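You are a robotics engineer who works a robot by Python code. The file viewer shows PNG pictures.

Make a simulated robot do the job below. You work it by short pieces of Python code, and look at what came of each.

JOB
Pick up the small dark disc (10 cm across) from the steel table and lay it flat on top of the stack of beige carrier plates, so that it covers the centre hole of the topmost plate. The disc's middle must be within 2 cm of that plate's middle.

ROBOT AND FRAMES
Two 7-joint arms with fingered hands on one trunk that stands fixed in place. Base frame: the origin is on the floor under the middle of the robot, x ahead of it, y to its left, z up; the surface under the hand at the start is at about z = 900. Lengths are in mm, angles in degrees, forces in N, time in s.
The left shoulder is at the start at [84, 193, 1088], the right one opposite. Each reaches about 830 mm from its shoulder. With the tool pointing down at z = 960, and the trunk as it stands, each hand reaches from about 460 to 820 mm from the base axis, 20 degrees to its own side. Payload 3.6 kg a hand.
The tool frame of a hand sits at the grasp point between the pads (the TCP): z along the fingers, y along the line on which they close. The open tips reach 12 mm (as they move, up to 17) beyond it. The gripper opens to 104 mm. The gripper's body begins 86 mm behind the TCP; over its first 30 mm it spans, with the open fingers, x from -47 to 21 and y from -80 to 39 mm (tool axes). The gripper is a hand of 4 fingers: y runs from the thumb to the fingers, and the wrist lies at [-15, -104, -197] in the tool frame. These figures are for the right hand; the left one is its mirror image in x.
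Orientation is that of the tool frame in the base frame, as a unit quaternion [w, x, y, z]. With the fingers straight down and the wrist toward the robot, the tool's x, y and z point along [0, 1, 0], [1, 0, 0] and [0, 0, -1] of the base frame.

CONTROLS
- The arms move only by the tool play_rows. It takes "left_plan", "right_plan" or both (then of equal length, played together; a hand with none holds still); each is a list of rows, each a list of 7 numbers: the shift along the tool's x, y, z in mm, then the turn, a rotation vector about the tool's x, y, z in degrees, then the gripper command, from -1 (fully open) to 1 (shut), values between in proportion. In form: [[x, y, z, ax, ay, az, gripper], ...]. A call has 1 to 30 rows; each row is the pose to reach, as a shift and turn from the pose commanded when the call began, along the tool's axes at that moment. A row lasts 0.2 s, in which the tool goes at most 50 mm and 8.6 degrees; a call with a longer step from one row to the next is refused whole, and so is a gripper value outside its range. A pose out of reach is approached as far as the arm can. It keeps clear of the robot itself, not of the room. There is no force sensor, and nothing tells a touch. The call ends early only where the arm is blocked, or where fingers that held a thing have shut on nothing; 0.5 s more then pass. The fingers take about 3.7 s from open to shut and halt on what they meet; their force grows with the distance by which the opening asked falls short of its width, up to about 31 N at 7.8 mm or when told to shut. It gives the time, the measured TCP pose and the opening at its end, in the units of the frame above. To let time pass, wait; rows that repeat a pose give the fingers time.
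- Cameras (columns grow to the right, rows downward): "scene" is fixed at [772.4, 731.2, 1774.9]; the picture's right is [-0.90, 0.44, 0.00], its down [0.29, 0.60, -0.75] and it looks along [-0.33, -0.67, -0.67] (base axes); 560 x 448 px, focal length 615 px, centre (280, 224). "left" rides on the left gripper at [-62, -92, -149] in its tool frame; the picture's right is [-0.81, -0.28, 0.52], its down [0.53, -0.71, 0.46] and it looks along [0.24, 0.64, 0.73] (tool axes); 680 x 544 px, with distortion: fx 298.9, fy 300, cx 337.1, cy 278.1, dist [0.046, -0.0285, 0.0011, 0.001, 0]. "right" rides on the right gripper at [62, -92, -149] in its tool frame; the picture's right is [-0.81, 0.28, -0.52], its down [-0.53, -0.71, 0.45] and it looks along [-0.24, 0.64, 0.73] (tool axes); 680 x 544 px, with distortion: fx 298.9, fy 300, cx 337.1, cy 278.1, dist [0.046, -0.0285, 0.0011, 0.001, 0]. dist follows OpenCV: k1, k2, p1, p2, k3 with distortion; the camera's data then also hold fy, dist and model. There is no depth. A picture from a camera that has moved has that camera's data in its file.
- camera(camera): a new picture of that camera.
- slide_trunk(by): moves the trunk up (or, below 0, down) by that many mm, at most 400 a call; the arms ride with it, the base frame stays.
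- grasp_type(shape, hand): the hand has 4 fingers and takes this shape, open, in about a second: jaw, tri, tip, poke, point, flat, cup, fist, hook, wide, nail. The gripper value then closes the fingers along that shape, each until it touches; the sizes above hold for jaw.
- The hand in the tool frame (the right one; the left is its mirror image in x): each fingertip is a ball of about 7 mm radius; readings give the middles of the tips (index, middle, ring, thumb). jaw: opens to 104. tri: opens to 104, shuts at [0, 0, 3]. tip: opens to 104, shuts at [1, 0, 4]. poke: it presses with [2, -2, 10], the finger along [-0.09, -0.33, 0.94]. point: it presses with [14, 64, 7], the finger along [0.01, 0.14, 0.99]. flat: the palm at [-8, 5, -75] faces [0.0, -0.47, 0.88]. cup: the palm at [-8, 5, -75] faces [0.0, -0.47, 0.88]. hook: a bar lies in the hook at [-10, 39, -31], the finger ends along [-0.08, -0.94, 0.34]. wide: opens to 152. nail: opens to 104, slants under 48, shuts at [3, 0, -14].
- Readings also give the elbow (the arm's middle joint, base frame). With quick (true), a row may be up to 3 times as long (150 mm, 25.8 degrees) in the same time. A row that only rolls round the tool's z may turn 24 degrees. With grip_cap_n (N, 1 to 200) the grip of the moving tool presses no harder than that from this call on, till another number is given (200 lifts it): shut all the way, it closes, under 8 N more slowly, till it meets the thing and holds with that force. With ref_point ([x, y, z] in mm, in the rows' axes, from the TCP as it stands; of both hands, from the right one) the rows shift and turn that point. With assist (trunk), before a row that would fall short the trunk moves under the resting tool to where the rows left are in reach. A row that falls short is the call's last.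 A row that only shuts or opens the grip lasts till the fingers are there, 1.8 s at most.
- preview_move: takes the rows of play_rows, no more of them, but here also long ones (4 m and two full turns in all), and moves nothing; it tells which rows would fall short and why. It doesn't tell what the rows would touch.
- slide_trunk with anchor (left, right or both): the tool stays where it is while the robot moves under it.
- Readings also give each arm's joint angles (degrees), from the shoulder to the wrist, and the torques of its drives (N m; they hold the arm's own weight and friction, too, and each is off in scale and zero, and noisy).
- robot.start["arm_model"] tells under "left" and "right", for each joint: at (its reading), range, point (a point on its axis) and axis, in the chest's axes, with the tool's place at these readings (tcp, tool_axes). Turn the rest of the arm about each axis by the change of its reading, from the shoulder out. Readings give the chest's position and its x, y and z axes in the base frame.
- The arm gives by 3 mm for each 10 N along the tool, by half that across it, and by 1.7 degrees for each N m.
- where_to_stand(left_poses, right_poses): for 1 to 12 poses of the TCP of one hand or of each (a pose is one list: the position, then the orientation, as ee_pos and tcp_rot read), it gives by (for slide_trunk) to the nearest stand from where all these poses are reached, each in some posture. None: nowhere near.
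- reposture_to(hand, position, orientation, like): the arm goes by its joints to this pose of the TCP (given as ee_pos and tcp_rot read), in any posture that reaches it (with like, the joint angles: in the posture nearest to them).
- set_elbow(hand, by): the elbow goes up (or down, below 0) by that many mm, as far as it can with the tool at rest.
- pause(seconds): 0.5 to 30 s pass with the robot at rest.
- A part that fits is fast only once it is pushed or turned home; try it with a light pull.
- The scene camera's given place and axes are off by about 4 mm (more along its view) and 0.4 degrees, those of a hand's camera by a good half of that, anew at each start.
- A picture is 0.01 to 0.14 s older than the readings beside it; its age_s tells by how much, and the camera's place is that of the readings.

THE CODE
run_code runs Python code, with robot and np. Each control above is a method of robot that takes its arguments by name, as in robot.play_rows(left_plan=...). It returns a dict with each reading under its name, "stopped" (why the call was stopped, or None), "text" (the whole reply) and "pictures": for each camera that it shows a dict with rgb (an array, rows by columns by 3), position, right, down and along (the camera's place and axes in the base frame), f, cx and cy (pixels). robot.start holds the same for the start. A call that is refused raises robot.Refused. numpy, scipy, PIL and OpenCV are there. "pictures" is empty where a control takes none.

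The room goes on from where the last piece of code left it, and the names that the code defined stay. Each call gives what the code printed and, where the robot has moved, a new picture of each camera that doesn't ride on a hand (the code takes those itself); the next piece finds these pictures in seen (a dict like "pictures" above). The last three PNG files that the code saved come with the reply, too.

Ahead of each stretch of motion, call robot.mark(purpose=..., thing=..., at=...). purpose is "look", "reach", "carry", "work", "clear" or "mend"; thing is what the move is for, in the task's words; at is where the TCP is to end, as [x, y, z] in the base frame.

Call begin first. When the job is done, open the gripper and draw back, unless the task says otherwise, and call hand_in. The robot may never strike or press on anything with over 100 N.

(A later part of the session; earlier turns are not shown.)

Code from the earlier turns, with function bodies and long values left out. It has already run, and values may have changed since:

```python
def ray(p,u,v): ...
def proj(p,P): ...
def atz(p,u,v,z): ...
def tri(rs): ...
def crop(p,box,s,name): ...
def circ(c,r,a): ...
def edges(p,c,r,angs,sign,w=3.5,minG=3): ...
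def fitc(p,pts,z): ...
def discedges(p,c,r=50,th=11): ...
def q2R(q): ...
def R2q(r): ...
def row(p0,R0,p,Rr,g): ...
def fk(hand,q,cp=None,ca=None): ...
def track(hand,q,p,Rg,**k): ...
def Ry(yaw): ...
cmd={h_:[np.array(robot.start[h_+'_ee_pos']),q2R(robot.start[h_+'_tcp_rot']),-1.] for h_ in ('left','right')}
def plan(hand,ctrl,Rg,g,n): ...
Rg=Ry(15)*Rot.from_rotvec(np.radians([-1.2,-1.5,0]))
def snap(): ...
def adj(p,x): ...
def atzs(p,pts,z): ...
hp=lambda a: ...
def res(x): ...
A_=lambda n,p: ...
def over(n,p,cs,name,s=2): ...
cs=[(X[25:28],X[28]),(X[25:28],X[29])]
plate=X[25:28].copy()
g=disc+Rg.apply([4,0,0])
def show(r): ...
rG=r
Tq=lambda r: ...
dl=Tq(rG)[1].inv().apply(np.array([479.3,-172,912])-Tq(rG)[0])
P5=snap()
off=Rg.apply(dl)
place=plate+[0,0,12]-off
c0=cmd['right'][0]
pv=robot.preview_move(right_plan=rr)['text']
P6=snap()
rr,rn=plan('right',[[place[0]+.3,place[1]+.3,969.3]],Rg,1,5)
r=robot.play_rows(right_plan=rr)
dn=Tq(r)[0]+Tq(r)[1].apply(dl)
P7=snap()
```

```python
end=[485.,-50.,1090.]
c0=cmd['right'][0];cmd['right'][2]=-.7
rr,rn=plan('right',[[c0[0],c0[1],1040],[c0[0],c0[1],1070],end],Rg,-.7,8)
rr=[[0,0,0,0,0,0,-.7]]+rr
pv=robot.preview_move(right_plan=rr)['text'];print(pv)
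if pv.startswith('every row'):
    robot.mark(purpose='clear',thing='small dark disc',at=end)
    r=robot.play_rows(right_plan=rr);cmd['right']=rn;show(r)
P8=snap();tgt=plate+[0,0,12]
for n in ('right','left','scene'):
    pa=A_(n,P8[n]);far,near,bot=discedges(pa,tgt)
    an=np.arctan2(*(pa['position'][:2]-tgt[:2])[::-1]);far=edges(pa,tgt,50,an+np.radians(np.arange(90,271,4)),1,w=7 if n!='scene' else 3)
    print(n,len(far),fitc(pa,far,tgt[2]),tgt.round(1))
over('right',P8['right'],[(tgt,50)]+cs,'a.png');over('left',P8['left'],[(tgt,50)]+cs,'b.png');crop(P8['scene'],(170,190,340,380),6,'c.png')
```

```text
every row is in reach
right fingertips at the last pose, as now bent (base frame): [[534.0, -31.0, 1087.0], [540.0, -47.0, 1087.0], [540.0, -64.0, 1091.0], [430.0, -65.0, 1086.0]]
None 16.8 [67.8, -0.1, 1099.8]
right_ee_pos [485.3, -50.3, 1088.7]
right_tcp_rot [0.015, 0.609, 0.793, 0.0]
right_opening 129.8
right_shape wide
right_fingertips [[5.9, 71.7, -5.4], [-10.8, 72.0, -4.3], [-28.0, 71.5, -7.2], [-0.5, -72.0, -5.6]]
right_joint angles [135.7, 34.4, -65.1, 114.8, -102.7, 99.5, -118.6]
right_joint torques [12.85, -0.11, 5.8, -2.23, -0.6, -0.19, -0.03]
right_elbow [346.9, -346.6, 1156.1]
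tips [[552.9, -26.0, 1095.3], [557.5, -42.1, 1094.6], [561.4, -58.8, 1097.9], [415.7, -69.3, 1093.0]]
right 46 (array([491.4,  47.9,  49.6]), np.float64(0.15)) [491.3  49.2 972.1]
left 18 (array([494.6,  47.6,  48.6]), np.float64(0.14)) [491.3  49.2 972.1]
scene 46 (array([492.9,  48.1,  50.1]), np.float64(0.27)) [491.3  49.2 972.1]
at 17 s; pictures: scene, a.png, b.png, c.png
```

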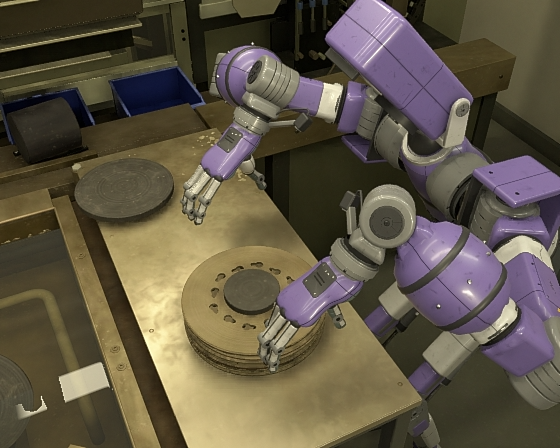

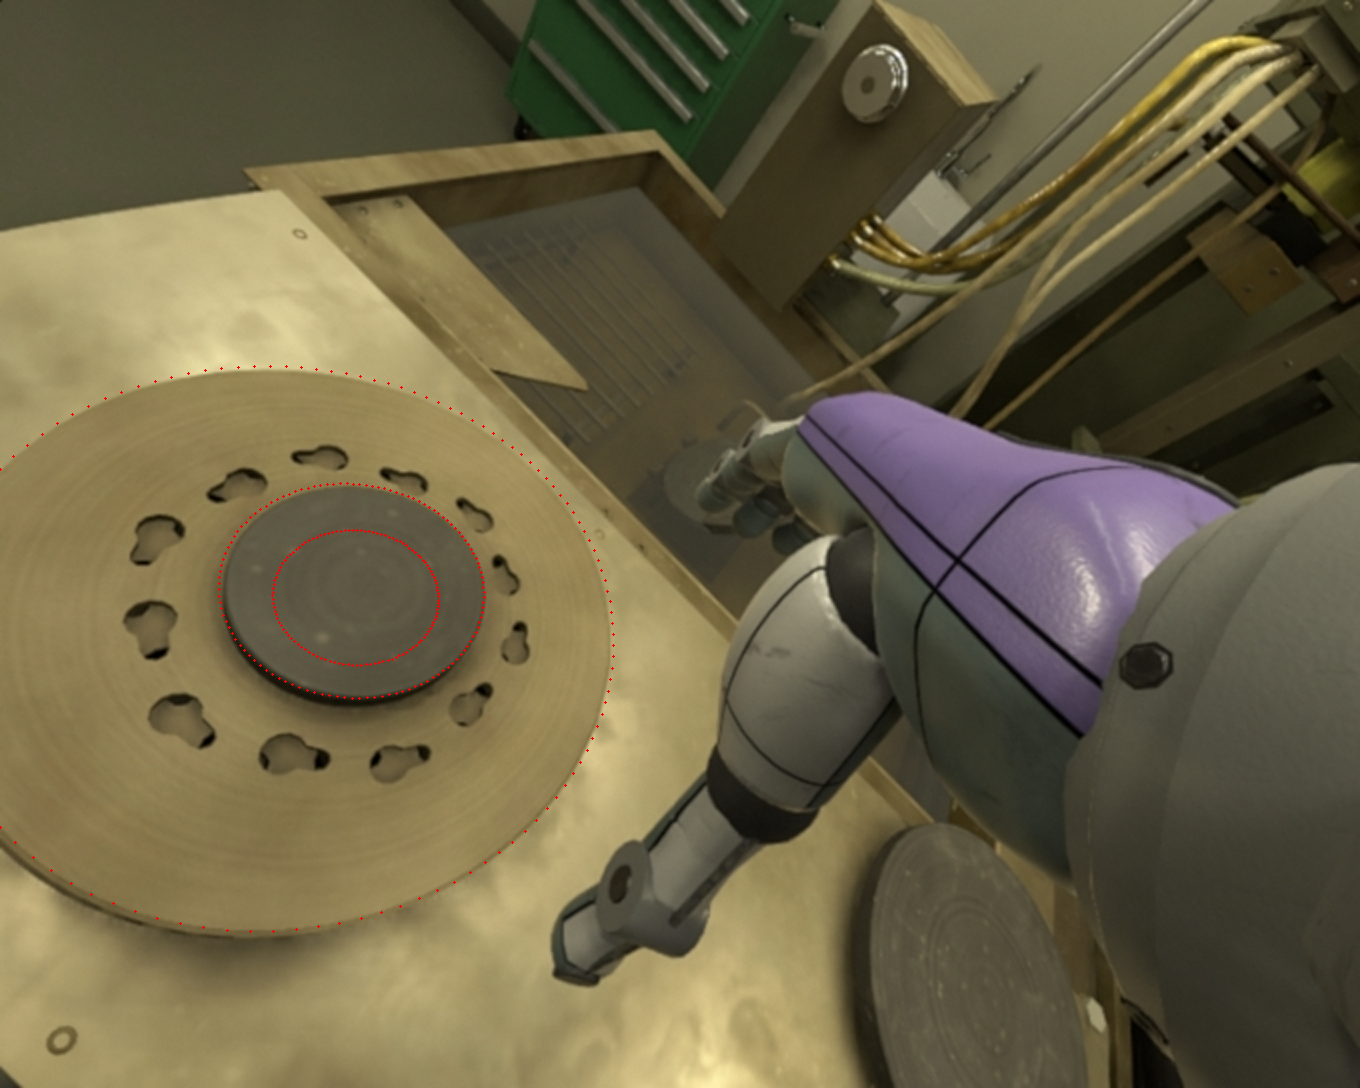

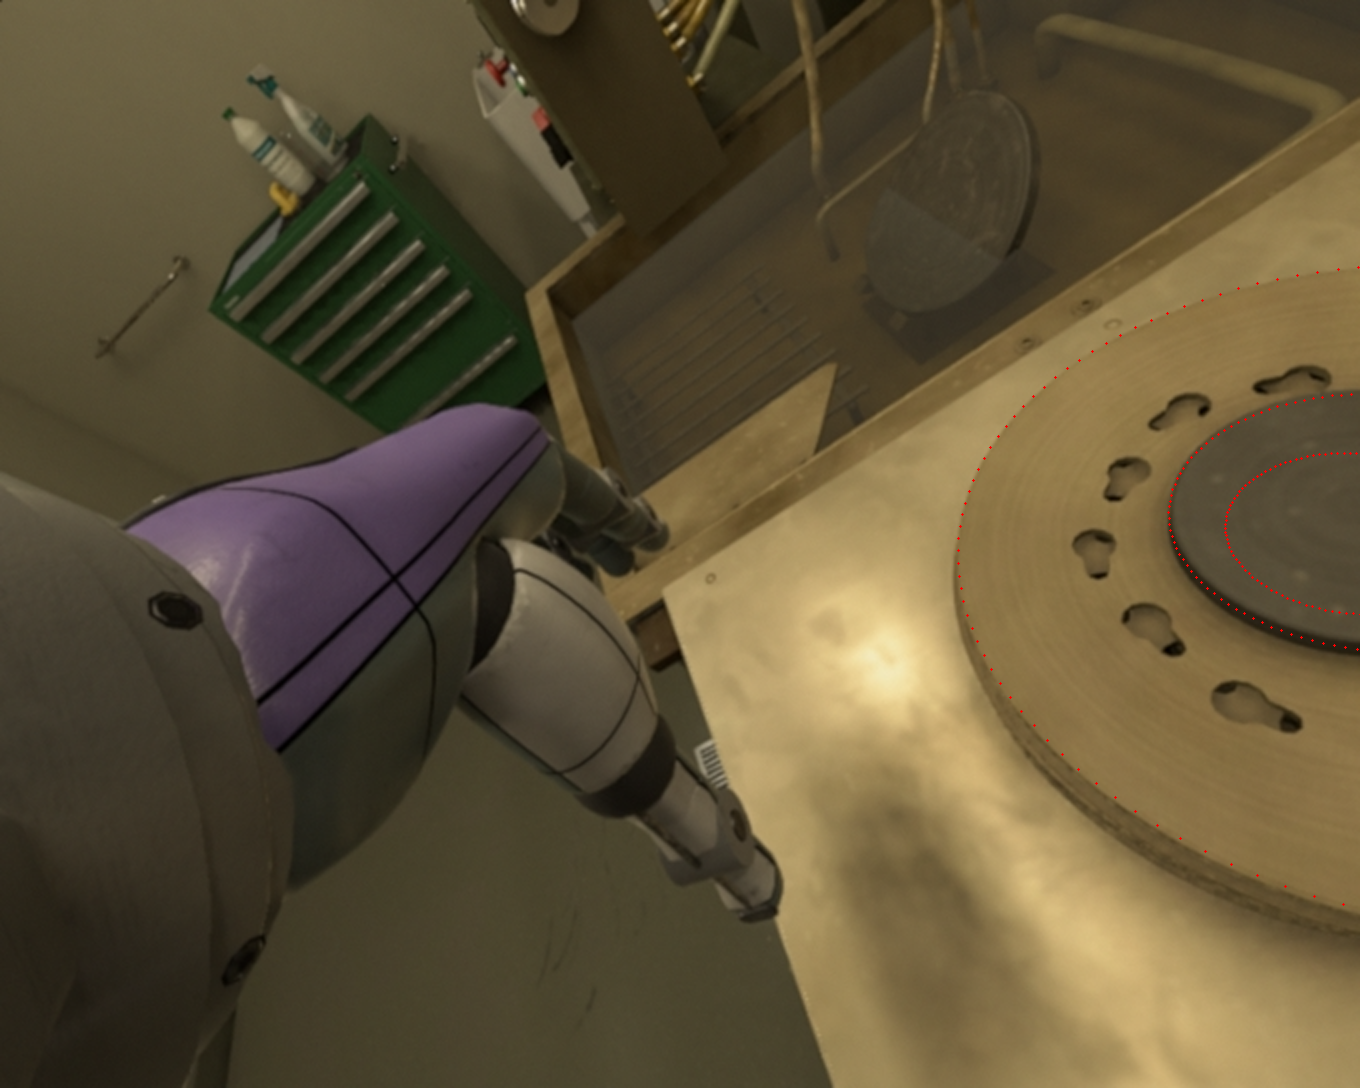

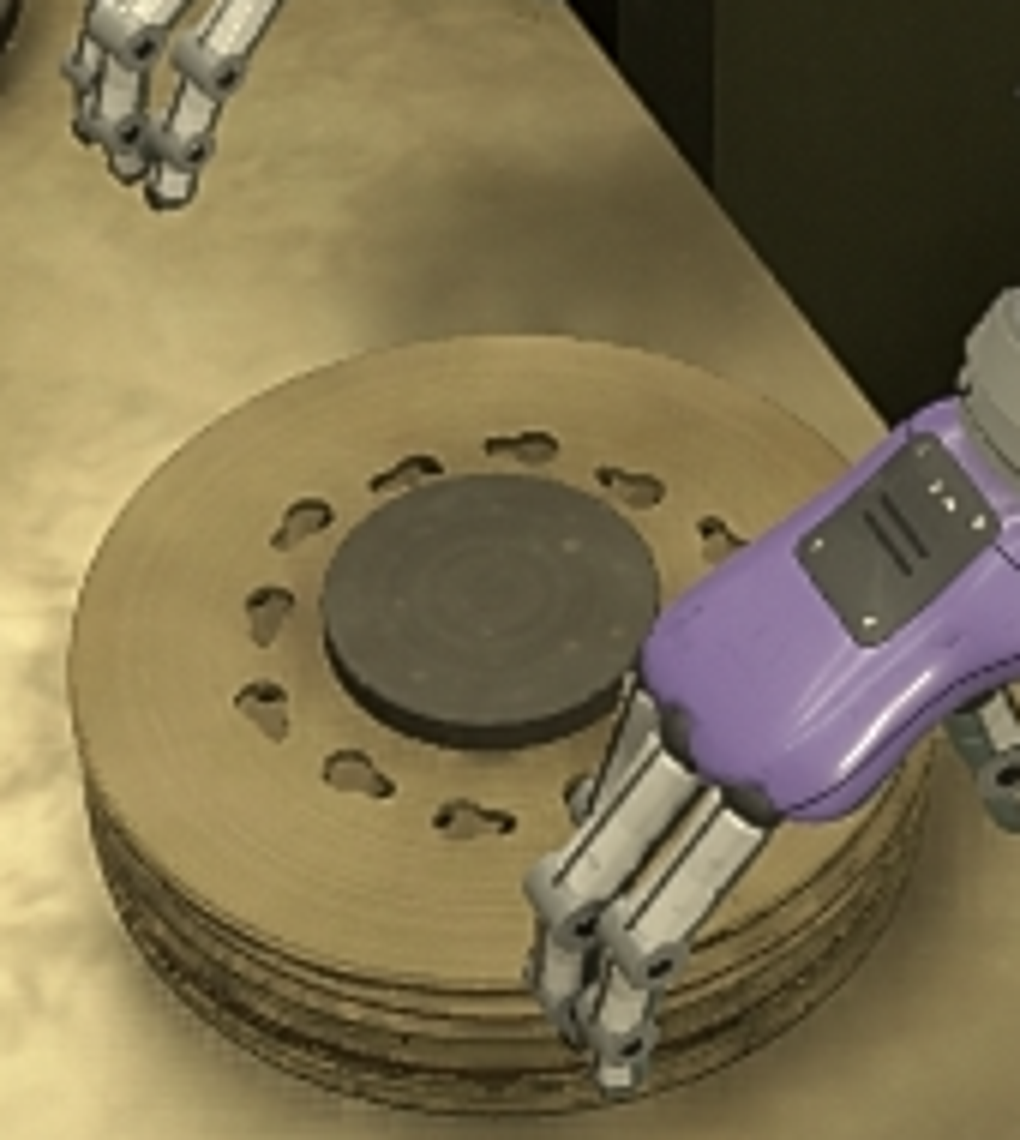

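Request:
hand_in()

```text
Handed in.
```

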